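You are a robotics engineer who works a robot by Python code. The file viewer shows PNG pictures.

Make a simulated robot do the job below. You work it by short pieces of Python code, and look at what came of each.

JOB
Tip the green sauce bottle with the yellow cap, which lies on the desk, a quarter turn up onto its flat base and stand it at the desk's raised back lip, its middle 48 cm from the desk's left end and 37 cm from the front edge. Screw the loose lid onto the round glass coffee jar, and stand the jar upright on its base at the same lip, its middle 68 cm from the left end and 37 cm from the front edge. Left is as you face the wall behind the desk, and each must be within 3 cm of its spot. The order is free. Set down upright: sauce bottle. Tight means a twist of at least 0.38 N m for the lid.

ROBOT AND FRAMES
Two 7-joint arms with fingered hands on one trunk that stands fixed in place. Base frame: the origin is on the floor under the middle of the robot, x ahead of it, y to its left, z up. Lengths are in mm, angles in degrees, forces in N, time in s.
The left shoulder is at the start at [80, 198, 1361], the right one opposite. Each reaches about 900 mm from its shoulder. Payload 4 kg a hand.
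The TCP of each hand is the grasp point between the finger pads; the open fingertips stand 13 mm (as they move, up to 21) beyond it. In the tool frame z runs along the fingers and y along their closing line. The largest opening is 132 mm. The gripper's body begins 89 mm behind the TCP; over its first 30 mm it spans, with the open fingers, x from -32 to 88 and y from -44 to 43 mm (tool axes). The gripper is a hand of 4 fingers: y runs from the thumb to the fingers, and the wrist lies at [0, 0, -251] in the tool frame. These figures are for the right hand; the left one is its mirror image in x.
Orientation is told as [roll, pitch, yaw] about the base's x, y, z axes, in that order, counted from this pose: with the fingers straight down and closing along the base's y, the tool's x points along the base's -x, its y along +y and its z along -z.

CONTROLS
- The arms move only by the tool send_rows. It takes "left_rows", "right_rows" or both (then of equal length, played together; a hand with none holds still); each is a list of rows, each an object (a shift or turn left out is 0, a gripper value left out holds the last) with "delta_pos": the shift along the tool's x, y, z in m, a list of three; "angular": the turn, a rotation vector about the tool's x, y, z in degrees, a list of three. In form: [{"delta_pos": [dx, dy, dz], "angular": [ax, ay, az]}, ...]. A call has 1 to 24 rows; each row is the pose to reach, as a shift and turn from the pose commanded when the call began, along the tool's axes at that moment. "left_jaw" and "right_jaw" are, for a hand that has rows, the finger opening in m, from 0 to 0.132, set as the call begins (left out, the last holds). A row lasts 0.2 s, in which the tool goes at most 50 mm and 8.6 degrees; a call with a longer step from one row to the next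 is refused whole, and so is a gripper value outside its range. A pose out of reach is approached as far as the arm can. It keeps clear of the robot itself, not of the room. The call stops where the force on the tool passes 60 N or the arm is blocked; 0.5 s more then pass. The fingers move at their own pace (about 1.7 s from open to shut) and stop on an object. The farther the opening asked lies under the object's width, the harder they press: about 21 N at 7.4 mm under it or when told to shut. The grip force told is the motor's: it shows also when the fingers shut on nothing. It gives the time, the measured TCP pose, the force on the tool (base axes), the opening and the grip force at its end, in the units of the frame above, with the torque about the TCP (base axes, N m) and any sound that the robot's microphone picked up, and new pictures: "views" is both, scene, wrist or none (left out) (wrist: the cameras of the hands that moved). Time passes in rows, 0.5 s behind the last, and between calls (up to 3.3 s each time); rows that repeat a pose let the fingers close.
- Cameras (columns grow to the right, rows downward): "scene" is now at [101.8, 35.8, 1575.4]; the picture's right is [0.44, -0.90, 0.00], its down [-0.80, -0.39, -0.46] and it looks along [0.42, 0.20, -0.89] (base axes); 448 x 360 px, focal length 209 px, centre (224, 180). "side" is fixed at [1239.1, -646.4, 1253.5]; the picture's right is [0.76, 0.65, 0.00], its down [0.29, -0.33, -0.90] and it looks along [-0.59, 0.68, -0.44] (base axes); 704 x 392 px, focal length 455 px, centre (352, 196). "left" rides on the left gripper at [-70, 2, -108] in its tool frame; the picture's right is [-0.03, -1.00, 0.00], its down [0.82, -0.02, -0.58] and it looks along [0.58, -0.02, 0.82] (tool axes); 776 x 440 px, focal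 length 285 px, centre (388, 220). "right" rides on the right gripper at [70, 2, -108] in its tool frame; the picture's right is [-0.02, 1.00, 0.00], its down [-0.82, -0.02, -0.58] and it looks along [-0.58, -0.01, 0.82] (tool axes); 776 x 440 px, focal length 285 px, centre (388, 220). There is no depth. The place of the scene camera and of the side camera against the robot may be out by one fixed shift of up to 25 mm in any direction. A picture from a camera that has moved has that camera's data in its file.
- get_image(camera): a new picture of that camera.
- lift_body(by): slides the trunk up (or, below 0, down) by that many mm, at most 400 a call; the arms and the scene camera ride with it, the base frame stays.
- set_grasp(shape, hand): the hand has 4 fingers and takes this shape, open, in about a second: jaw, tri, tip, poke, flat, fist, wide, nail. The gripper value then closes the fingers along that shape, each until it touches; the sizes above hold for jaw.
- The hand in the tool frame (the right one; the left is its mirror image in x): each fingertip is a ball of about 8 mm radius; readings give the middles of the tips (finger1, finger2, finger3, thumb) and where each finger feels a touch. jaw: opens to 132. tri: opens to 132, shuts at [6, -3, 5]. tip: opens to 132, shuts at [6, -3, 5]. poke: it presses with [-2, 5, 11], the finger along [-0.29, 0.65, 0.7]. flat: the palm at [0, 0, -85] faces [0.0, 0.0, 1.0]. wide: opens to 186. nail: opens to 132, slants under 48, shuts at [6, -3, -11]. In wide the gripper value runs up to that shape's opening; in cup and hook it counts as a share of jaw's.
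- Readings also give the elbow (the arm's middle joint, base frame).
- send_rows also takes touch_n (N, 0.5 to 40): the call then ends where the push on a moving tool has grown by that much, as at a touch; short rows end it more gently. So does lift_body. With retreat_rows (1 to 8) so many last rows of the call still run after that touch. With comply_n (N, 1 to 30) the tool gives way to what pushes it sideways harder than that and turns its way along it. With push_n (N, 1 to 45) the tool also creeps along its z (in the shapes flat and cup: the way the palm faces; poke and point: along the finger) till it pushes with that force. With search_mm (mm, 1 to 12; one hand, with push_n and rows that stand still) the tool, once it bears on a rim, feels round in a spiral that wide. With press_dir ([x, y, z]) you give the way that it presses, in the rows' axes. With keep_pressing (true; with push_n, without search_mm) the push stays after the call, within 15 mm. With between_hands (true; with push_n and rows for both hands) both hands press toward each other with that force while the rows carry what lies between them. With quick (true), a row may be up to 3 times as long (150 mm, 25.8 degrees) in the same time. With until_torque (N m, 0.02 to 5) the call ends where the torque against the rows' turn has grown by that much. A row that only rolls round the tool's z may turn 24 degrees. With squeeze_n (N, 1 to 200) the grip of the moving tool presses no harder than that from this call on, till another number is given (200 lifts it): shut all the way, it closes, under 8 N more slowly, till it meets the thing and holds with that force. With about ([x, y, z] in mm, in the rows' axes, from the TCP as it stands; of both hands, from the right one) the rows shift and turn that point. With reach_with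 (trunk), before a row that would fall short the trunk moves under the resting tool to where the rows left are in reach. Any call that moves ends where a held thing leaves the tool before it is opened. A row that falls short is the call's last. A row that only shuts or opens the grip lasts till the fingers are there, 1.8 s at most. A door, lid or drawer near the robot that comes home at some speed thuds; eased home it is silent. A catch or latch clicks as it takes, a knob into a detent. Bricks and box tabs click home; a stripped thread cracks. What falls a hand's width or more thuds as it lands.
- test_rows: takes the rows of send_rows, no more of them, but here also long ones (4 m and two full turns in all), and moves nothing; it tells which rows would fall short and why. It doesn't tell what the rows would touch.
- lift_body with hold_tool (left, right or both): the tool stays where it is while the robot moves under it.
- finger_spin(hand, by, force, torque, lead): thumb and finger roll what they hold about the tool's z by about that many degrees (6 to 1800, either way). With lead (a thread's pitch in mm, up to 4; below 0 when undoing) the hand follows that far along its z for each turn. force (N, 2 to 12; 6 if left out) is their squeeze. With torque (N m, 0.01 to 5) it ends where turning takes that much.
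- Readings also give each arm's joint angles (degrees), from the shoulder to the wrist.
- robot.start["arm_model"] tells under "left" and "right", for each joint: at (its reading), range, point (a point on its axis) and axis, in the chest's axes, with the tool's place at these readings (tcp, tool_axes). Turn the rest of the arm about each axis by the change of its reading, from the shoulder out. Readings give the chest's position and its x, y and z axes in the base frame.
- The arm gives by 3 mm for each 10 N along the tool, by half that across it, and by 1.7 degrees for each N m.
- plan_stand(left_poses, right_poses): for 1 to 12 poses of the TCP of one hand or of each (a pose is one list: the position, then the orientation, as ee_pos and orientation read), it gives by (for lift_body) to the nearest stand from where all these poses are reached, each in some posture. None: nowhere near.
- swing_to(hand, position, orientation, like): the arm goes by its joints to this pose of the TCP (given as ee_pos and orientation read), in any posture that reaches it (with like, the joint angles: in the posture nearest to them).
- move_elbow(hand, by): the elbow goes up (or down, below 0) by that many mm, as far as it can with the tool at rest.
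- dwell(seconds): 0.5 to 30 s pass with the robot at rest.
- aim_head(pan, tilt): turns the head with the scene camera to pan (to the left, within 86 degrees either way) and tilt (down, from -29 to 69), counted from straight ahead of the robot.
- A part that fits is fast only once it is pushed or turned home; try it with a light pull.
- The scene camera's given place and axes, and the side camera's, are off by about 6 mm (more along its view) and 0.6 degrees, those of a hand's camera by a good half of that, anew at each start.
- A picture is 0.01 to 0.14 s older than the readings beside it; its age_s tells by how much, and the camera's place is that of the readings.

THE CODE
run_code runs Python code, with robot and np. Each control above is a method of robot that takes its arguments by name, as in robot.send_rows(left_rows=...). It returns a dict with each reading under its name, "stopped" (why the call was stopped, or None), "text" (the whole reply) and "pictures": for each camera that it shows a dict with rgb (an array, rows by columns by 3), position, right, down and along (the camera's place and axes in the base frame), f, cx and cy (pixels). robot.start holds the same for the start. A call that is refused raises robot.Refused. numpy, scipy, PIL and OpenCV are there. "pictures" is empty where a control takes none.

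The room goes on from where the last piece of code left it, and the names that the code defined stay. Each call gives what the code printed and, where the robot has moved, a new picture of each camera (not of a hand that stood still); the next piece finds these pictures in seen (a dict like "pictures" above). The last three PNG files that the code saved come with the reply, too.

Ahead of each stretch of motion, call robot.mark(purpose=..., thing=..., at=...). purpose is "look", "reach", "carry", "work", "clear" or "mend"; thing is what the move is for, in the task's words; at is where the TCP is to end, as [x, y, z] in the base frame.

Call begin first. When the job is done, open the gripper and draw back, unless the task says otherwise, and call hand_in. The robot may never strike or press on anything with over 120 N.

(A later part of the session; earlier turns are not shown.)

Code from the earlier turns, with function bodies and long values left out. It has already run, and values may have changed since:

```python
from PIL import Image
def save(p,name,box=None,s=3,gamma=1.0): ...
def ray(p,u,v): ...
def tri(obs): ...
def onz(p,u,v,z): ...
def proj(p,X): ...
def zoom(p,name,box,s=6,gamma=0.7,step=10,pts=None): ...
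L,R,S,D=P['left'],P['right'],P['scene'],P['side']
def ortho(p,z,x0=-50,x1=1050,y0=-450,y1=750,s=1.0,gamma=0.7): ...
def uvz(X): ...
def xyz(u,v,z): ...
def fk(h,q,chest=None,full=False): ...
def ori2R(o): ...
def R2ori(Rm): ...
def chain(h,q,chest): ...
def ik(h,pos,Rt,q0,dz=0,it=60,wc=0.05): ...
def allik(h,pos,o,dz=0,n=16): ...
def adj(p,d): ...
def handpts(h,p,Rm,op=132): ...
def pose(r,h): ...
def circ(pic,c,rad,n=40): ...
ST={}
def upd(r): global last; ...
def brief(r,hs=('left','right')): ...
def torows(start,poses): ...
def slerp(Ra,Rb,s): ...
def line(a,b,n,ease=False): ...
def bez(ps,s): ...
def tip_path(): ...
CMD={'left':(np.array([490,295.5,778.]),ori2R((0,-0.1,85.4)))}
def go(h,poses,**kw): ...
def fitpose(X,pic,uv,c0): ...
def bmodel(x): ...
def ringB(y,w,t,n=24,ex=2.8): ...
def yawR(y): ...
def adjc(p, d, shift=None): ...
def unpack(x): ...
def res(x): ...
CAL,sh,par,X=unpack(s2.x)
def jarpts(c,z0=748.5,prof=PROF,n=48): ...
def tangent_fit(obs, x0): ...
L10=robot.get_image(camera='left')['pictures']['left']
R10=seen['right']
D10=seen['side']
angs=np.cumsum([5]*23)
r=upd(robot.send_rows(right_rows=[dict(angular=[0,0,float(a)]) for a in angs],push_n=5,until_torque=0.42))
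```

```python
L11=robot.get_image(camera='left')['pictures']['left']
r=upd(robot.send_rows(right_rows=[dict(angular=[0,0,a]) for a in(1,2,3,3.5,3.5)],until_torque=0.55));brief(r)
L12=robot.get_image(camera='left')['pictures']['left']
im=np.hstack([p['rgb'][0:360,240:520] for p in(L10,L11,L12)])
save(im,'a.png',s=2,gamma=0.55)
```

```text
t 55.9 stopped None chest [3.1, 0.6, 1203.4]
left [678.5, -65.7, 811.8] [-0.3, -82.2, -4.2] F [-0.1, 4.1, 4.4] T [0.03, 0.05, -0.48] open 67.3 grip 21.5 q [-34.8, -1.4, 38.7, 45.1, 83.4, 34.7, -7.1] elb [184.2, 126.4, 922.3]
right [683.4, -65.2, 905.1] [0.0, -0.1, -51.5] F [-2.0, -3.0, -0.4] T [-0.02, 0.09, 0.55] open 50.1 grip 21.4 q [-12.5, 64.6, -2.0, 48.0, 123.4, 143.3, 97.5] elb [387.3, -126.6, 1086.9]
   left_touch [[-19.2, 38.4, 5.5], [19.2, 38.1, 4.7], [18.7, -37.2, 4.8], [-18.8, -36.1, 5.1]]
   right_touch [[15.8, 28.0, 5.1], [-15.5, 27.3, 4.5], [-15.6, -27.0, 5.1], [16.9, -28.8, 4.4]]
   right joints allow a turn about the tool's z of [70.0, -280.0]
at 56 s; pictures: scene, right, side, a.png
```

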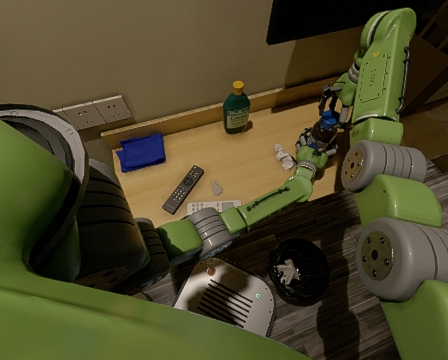

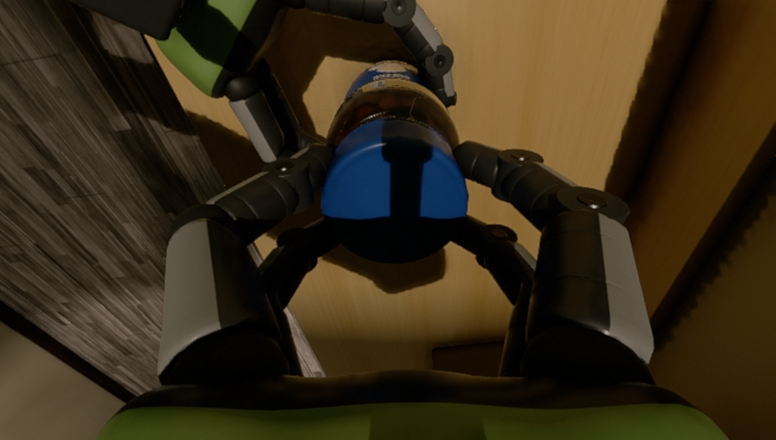

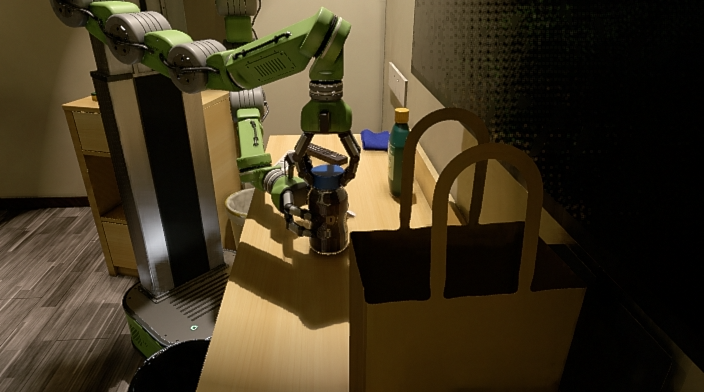

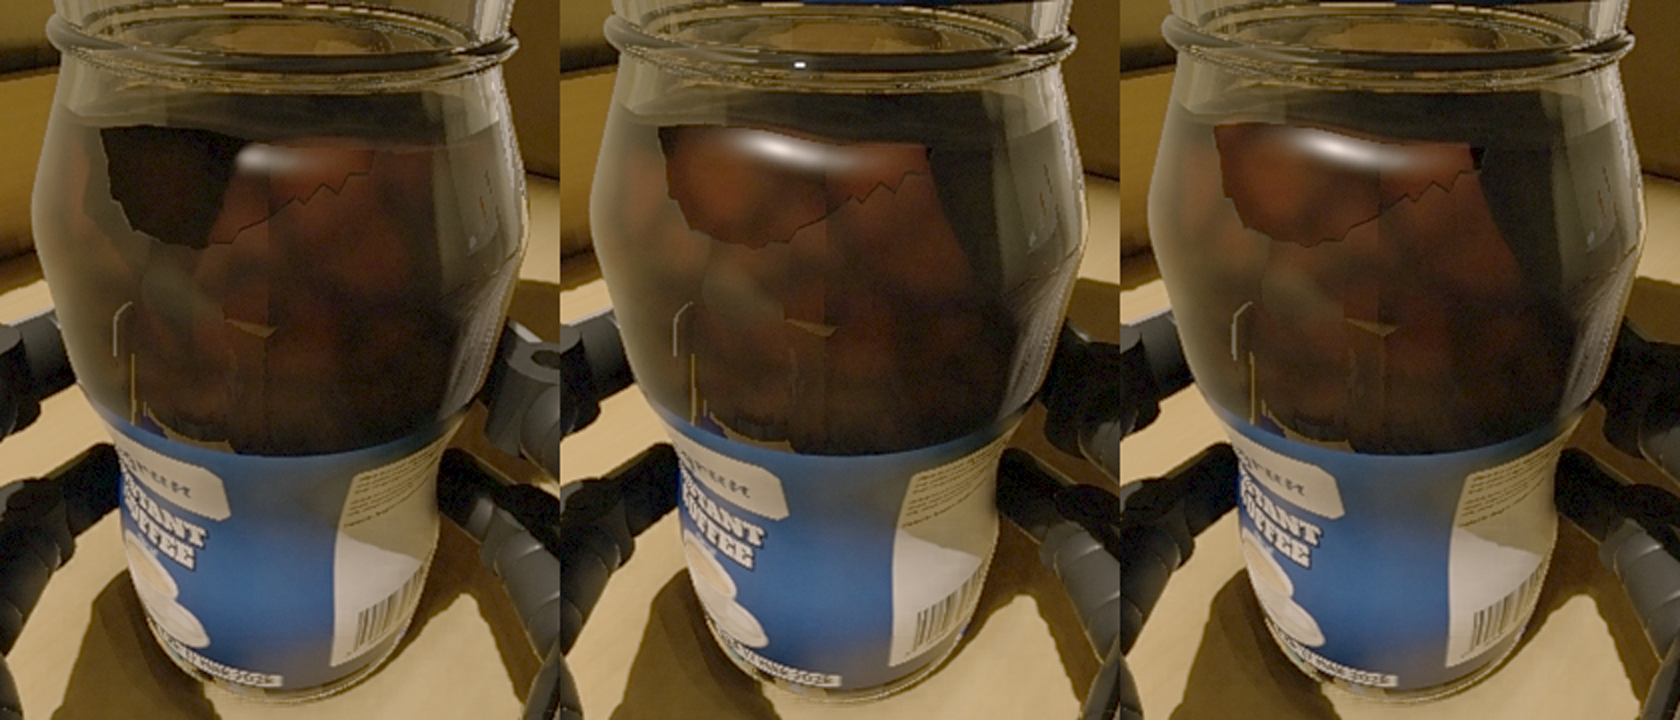

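```python
CMD['right']=(ST['right'][0]+[0.5,0.5,0.5],yawR(-52))
p0,Ra=CMD['right'];pe=np.array([575,-195,985.])
ps=[(p0,Ra)]*3+[(p0+[0,0,d],Ra) for d in(5,16,32)]
a=ps[-1];n=8
for i in range(1,n+1):
    s=i/n;e=0.55*s+0.45*np.sin(s*np.pi/2)
    ps.append((bez([a[0],a[0]+[0,0,45],[650,-105,985],pe],e),yawR(-52+22*e)))
t=robot.test_rows(right_rows=torows(CMD['right'],ps))['text'];print(t)
if t.startswith('every'):
    robot.mark(purpose='clear',thing='lid on the coffee jar',at=pe.tolist())
    r=go('right',ps,right_jaw=0.085);brief(r,['left'])
```

```text
every row is in reach
right fingertips at the last pose, as now bent (base frame): [[574.0, -157.0, 981.0], [605.0, -176.0, 981.0], [574.0, -229.0, 981.0], [541.0, -212.0, 981.0]]
t 60.3 stopped None chest [2.8, -0.1, 1207.0]
right [571.9, -193.5, 986.5] [0.0, -0.4, -30.2] F [-0.4, 0.7, -0.1] T [0.01, 0.0, -0.01] open 82.3 grip 0.1 q [-0.6, 17.6, 87.6, 13.3, 105.3, 164.1, 46.3] elb [283.9, -195.0, 1124.5]
   left_touch [[-18.6, 37.7, 4.7], [19.2, 38.1, 4.4], [19.0, -36.7, 4.7], [-20.0, -36.5, 4.8]]
   right joints allow a turn about the tool's z of [120.0, -230.0]
t 60.3 stopped None chest [2.8, -0.1, 1207.0]
left [678.8, -66.0, 811.6] [1.2, -82.2, -5.2] F [-1.9, 1.5, 2.8] T [0.08, -0.01, -0.04] open 67.3 grip 20.6 q [-35.1, 0.2, 35.8, 46.4, 83.0, 35.9, -7.3] elb [184.6, 124.5, 924.2]
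   left_touch [[-18.6, 37.7, 4.7], [19.2, 38.1, 4.4], [19.0, -36.7, 4.7], [-20.0, -36.5, 4.8]]
   right joints allow a turn about the tool's z of [120.0, -230.0]
at 60 s; pictures: scene, right, side
```

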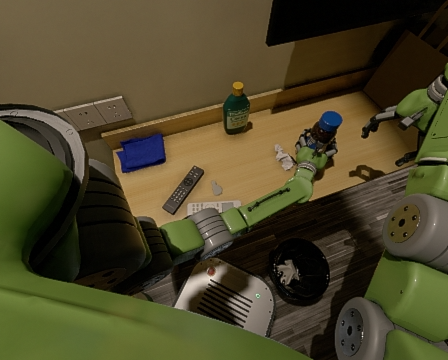

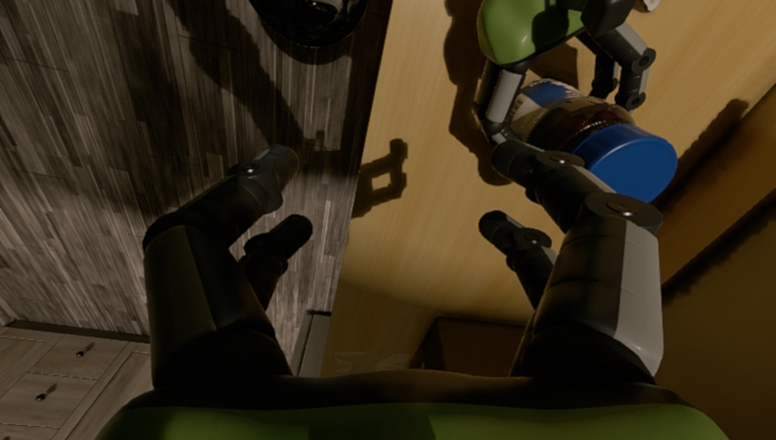

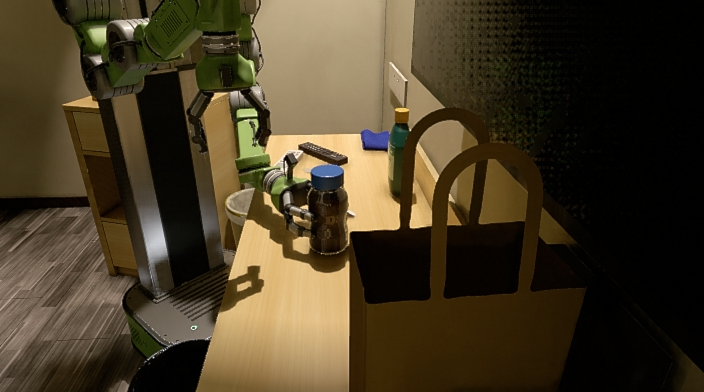

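```python
zoom(seen['side'],'a.png',(295,155,365,225),s=12,gamma=0.6)
V=np.array([np.cos(par[1]),np.sin(par[1]),0]);U=np.array([V[1],-V[0],0]);O=V*par[2]+U*par[3]
spotJ=xyz(680,370,0);print(O,spotJ,xyz(480,370,0))
st=CMD['left'];print(st[0],ST['left'][0])
Rf=ori2R((0,-82,17));jt=np.array([0,0.6,4.7])
pf=spotJ-(Rf@jt)*[1,1,0]+[0,0,813]+[1.5,0.7,0]
n=15;path=[]
for i in range(1,n+1):
    s=i/n;e=0.25*s+0.75*(1-np.cos(np.pi*s))/2
    w=np.clip((e-0.08)/0.84,0,1)
    path.append((bez([st[0],st[0]+[0,0,45],st[0]+[15,30,35],pf+[-20,-28,30],pf+[0,0,28],pf+[0,0,10]],e),slerp(st[1],Rf,0.5*w+0.25*(1-np.cos(np.pi*w)))))
t=robot.test_rows(left_rows=torows(st,path+[(pf,Rf)]))['text'];print(t)
if t.startswith('every'):
    robot.mark(purpose='carry',thing='coffee jar',at=pf.round(1).tolist())
    r=go('left',path);print(r['left_fingertips'])
```

```text
[ 35.7 316.3   0. ] [778.7  98.8   0. ] [637.  239.9   0. ]
[681.8 -63.2 813.1] [678.8 -66.  811.6]
every row is in reach
left fingertips at the last pose, as now bent (base frame): [[770.0, 138.0, 830.0], [765.0, 138.0, 794.0], [789.0, 56.0, 794.0], [794.0, 58.0, 831.0]]
t 64.2 stopped None chest [3.9, -1.0, 1205.9]
left [776.0, 95.6, 821.9] [0.0, -82.2, 16.3] F [0.2, -0.9, -4.9] T [-0.03, 0.01, 0.0] open 67.3 grip 20.7 q [-20.7, 16.8, 27.1, 35.8, 78.1, 42.4, -4.0] elb [258.2, 127.5, 949.6]
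   left_touch [[-19.7, 36.7, 5.3], [18.8, 38.7, 5.6], [19.6, -38.0, 4.6], [-19.6, -36.8, 5.0]]
   left joints allow a turn about the tool's z of [180.0, -180.0]
[[-17.5, 41.8, 5.4], [18.9, 43.2, 4.7], [17.7, -41.7, 4.7], [-19.0, -41.8, 5.3]]
at 64 s; pictures: scene, left, side, a.png
```

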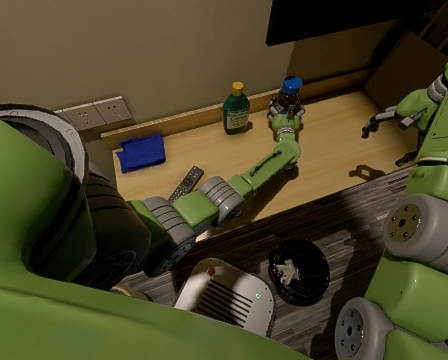

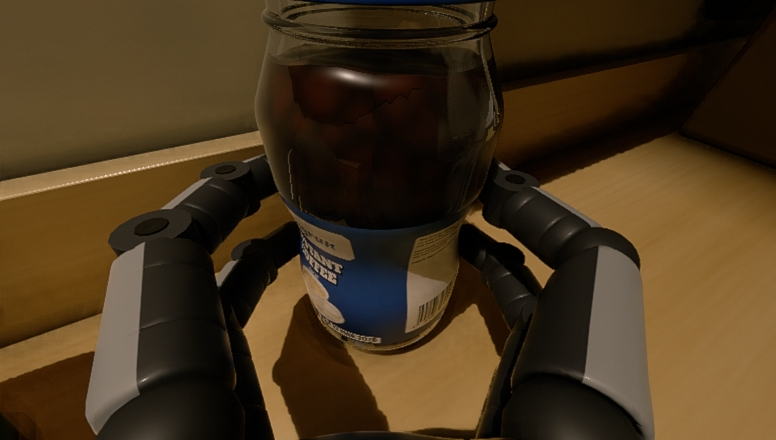

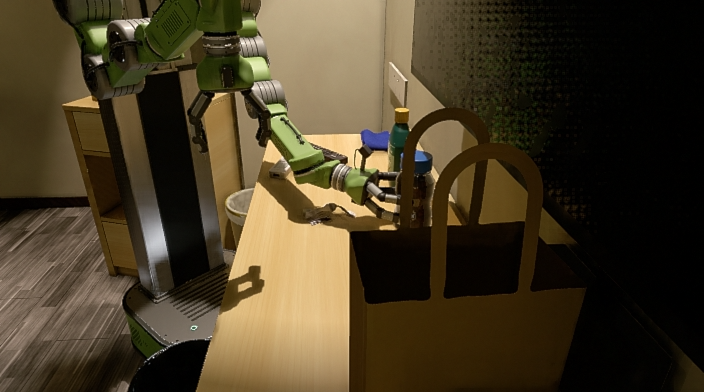

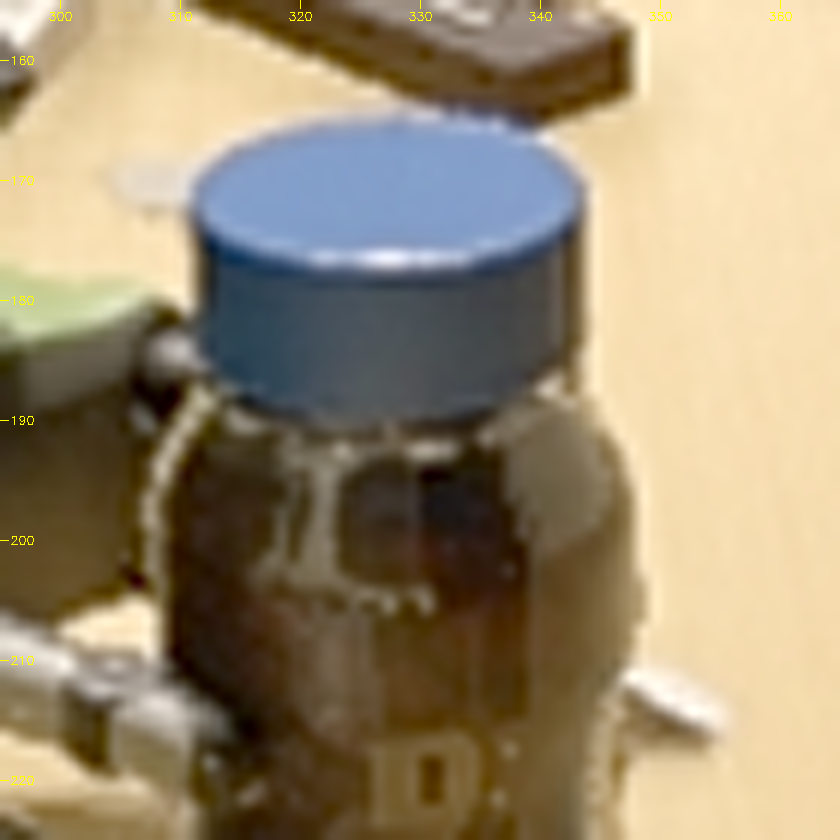

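```python
p0=CMD['left'][0].copy()
r=go('left',[(p0+np.array([-0.1,0.12,-1])*d,Rf) for d in(3,5.5,7.5,8.8,9.6)],touch_n=9)
```

```text
t 65.6 stopped None chest [3.9, -1.0, 1205.9]
left [773.9, 98.4, 812.0] [-0.1, -82.2, 16.3] F [-0.5, 0.8, -4.0] T [0.02, 0.05, 0.0] open 67.3 grip 21.3 q [-20.5, 17.6, 25.0, 35.7, 76.1, 42.2, -1.5] elb [257.9, 130.2, 946.2]
   left_touch [[-18.9, 37.1, 4.9], [19.0, 37.5, 4.9], [19.0, -38.2, 4.3], [-19.2, -36.4, 5.7]]
   left joints allow a turn about the tool's z of [190.0, -180.0]
at 66 s; pictures: scene, left, side
```

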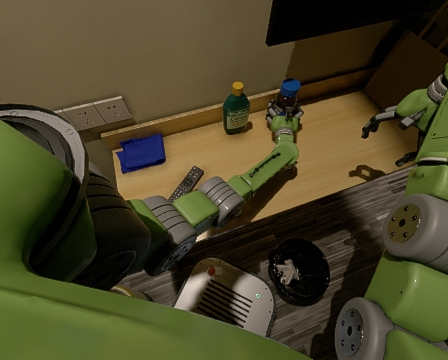

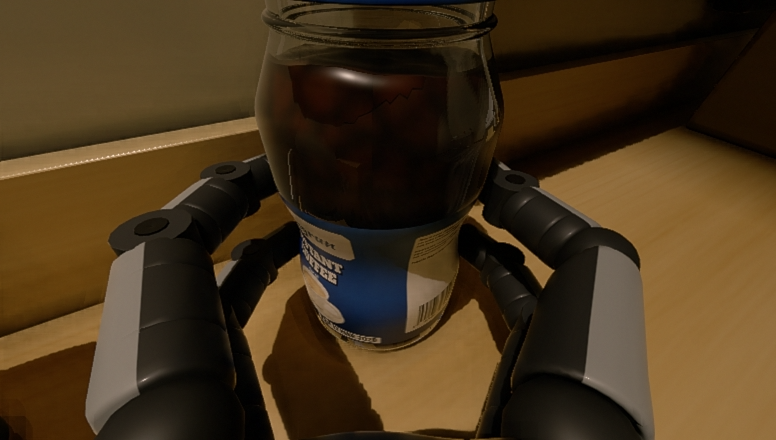

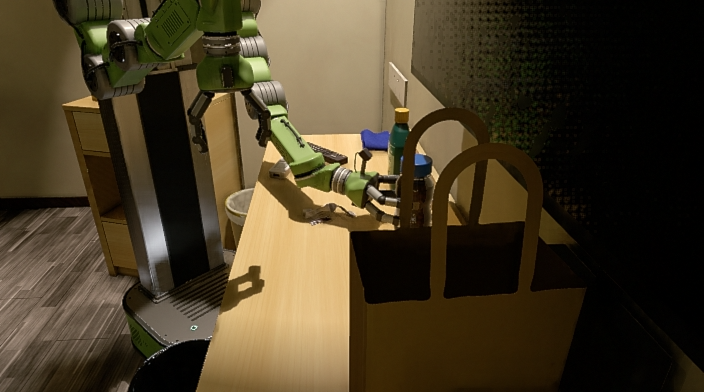

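```python
p0=CMD['left'][0].copy()
r=go('left',[(p0+[0,0,-0.8],Rf),(p0+[0,0,-1.5],Rf)])
```

```text
t 66.1 stopped None chest [3.5, -1.0, 1206.0]
left [773.9, 98.3, 811.9] [0.3, -82.2, 15.8] F [0.1, 1.1, -3.5] T [0.04, 0.04, 0.0] open 67.3 grip 20.5 q [-20.5, 17.8, 24.8, 35.6, 75.9, 42.2, -1.3] elb [259.9, 129.7, 946.6]
   left_touch [[-19.4, 36.4, 4.6], [19.0, 38.4, 5.4], [18.9, -38.2, 4.9], [-18.9, -36.9, 5.7]]
   left joints allow a turn about the tool's z of [190.0, -180.0]
at 66 s; pictures: scene, side
```

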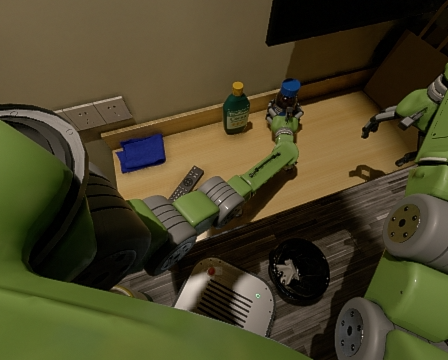

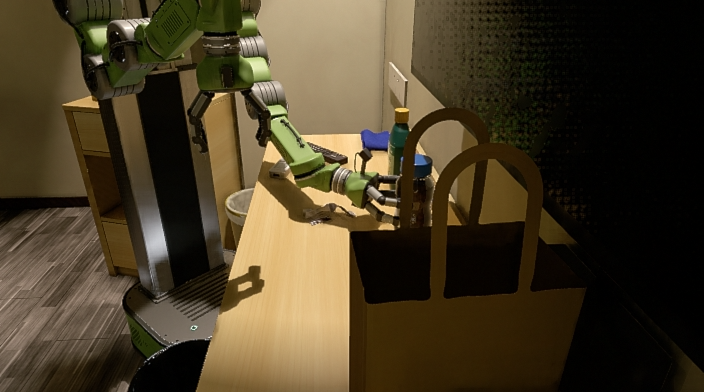

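```python
p0=CMD['left'][0].copy();zt=Rf[:,2];pe=np.array([635,45,895.])
ps=[(p0,Rf)]*4+[(p0-zt*d+[0,0,0.05*d],Rf) for d in(6,18,34,52)]
a=ps[-1];n=6
for i in range(1,n+1):
    s=i/n;e=0.4*s+0.6*np.sin(s*np.pi/2)
    ps.append((bez([a[0],a[0]-zt*50+[0,0,8],pe],e),slerp(Rf,ori2R((0,-78,14)),e)))
t=robot.test_rows(left_rows=torows(CMD['left'],ps))['text'];print(t)
if t.startswith('every'):
    robot.mark(purpose='clear',thing='coffee jar',at=pe.tolist())
    r=go('left',ps,left_jaw=0.125)
```

```text
every row is in reach
left fingertips at the last pose, as now bent (base frame): [[632.0, 88.0, 910.0], [624.0, 87.0, 875.0], [644.0, 4.0, 875.0], [651.0, 6.0, 912.0]]
t 70.8 stopped None chest [2.9, -1.1, 1206.3]
left [632.4, 45.4, 894.1] [-0.2, -78.1, 13.7] F [0.2, 0.2, 0.4] T [0.01, 0.0, 0.03] open 125.1 grip 0.0 q [-33.9, -22.3, 60.2, 60.2, 96.3, 59.8, -36.6] elb [136.3, 160.3, 938.1]
   left joints allow a turn about the tool's z of [150.0, -220.0]
at 71 s; pictures: scene, left, side
```

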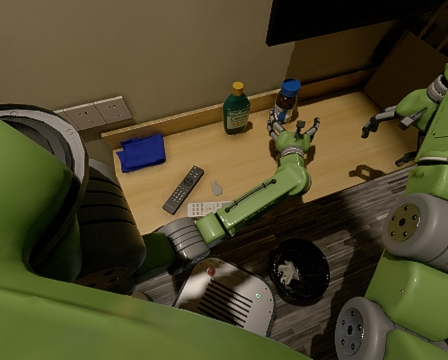

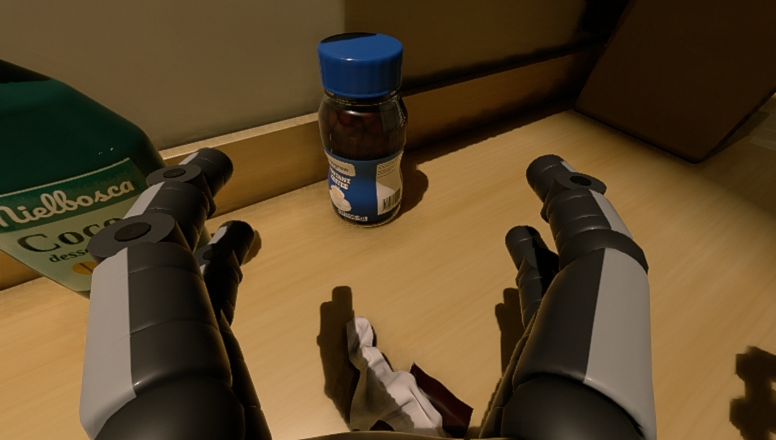

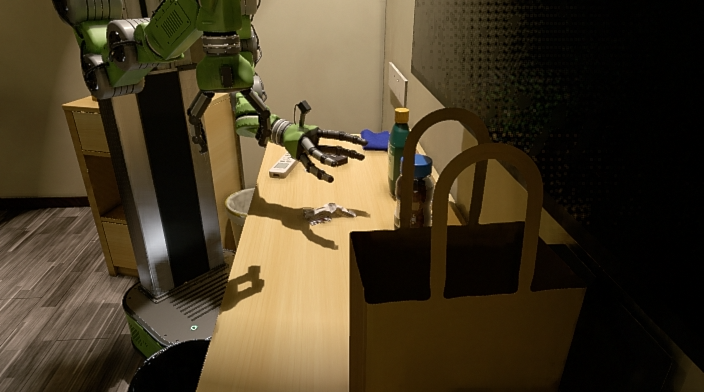

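```python
Sf=adjc(seen['scene'],CAL['s']);Df=adjc(seen['side'],CAL['d']);Lf=adjc(seen['left'],CAL['l'])
def centroid(pic,box,fn):
    im=pic['rgb'][box[1]:box[3],box[0]:box[2]].astype(float);m=fn(im[...,0],im[...,1],im[...,2]);ys,xs=np.nonzero(m)
    return xs.mean()+box[0]+.5,ys.mean()+box[1]+.5
yel=lambda r,g,b:(r>110)&(b<0.42*r)&(g>0.55*r);blu=lambda r,g,b:(b>1.5*r)&(b>45)
cS=centroid(Sf,(228,76,246,96),yel);cD=(401.5,115.5)
x,e=tri([(Sf,*cS),(Df,*cD)]);print('bottle cap',cS,uvz(x),e)
x,e=tri([(Sf,*centroid(Sf,(278,74,304,98),blu)),(Lf,*centroid(Lf,(310,25,412,100),blu))]);print('jar lid',uvz(x),e)
a=ortho(adjc(S,CAL['s']),755,150,900,-250,650,s=0.8);b=ortho(Sf,755,150,900,-250,650,s=0.8)
Image.fromarray(np.hstack([a,b])).save('a.png')
zoom(seen['left'],'b.png',(290,20,440,240),s=4,gamma=0.55,step=20)
save(np.hstack([D['rgb'][95:300,230:450],seen['side']['rgb'][95:300,230:450]]),'c.png',s=3,gamma=0.7)
```

```text
bottle cap (np.float64(238.06923076923076), np.float64(85.25384615384615)) [480.6 374.7 956. ] [5.9, 5.9]
jar lid [673.3 364.2 908.5] [3.3, 3.3]
at 71 s; pictures: a.png, b.png, c.png
```

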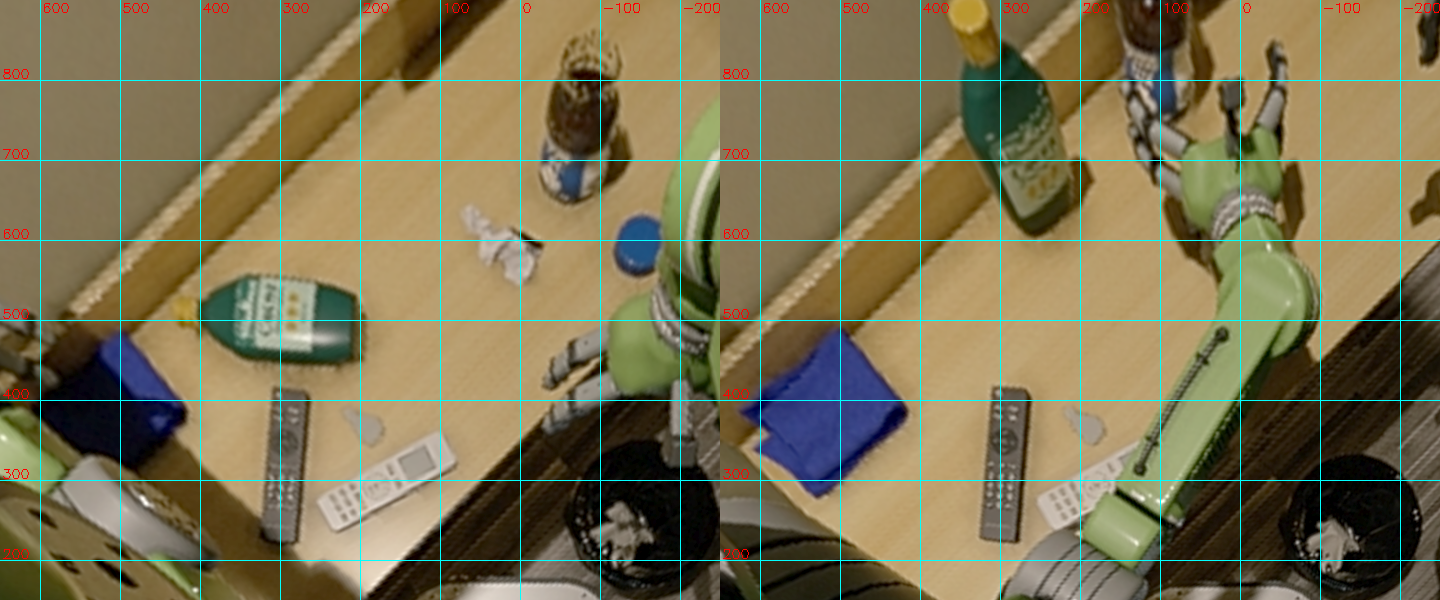

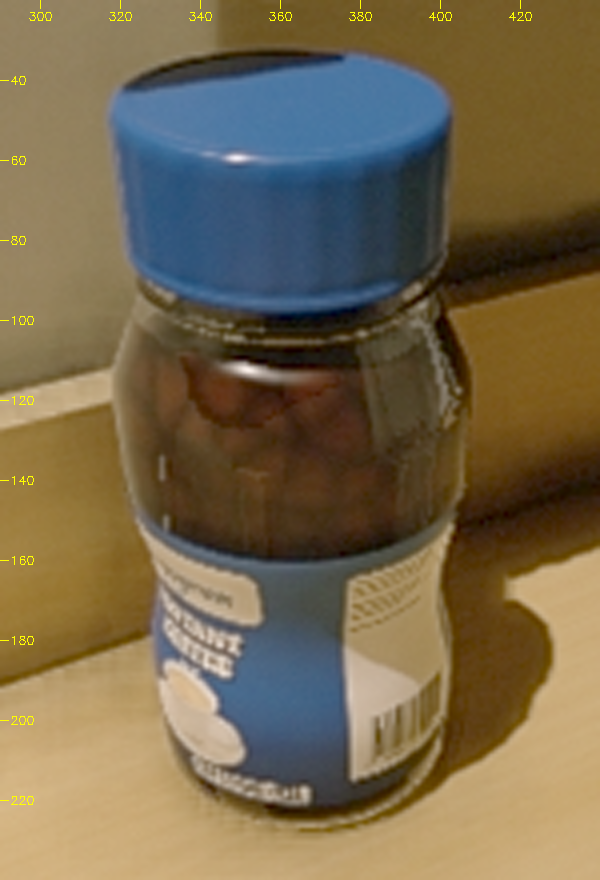

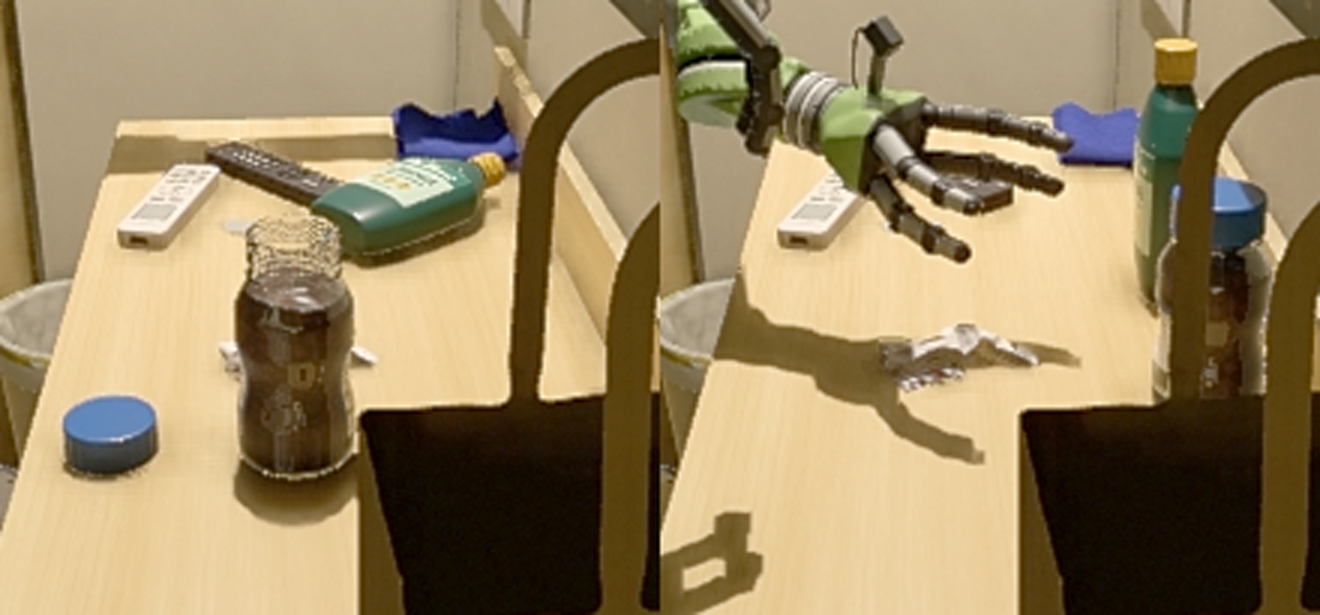

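Request:
hand_in()

```text
Handed in.
```

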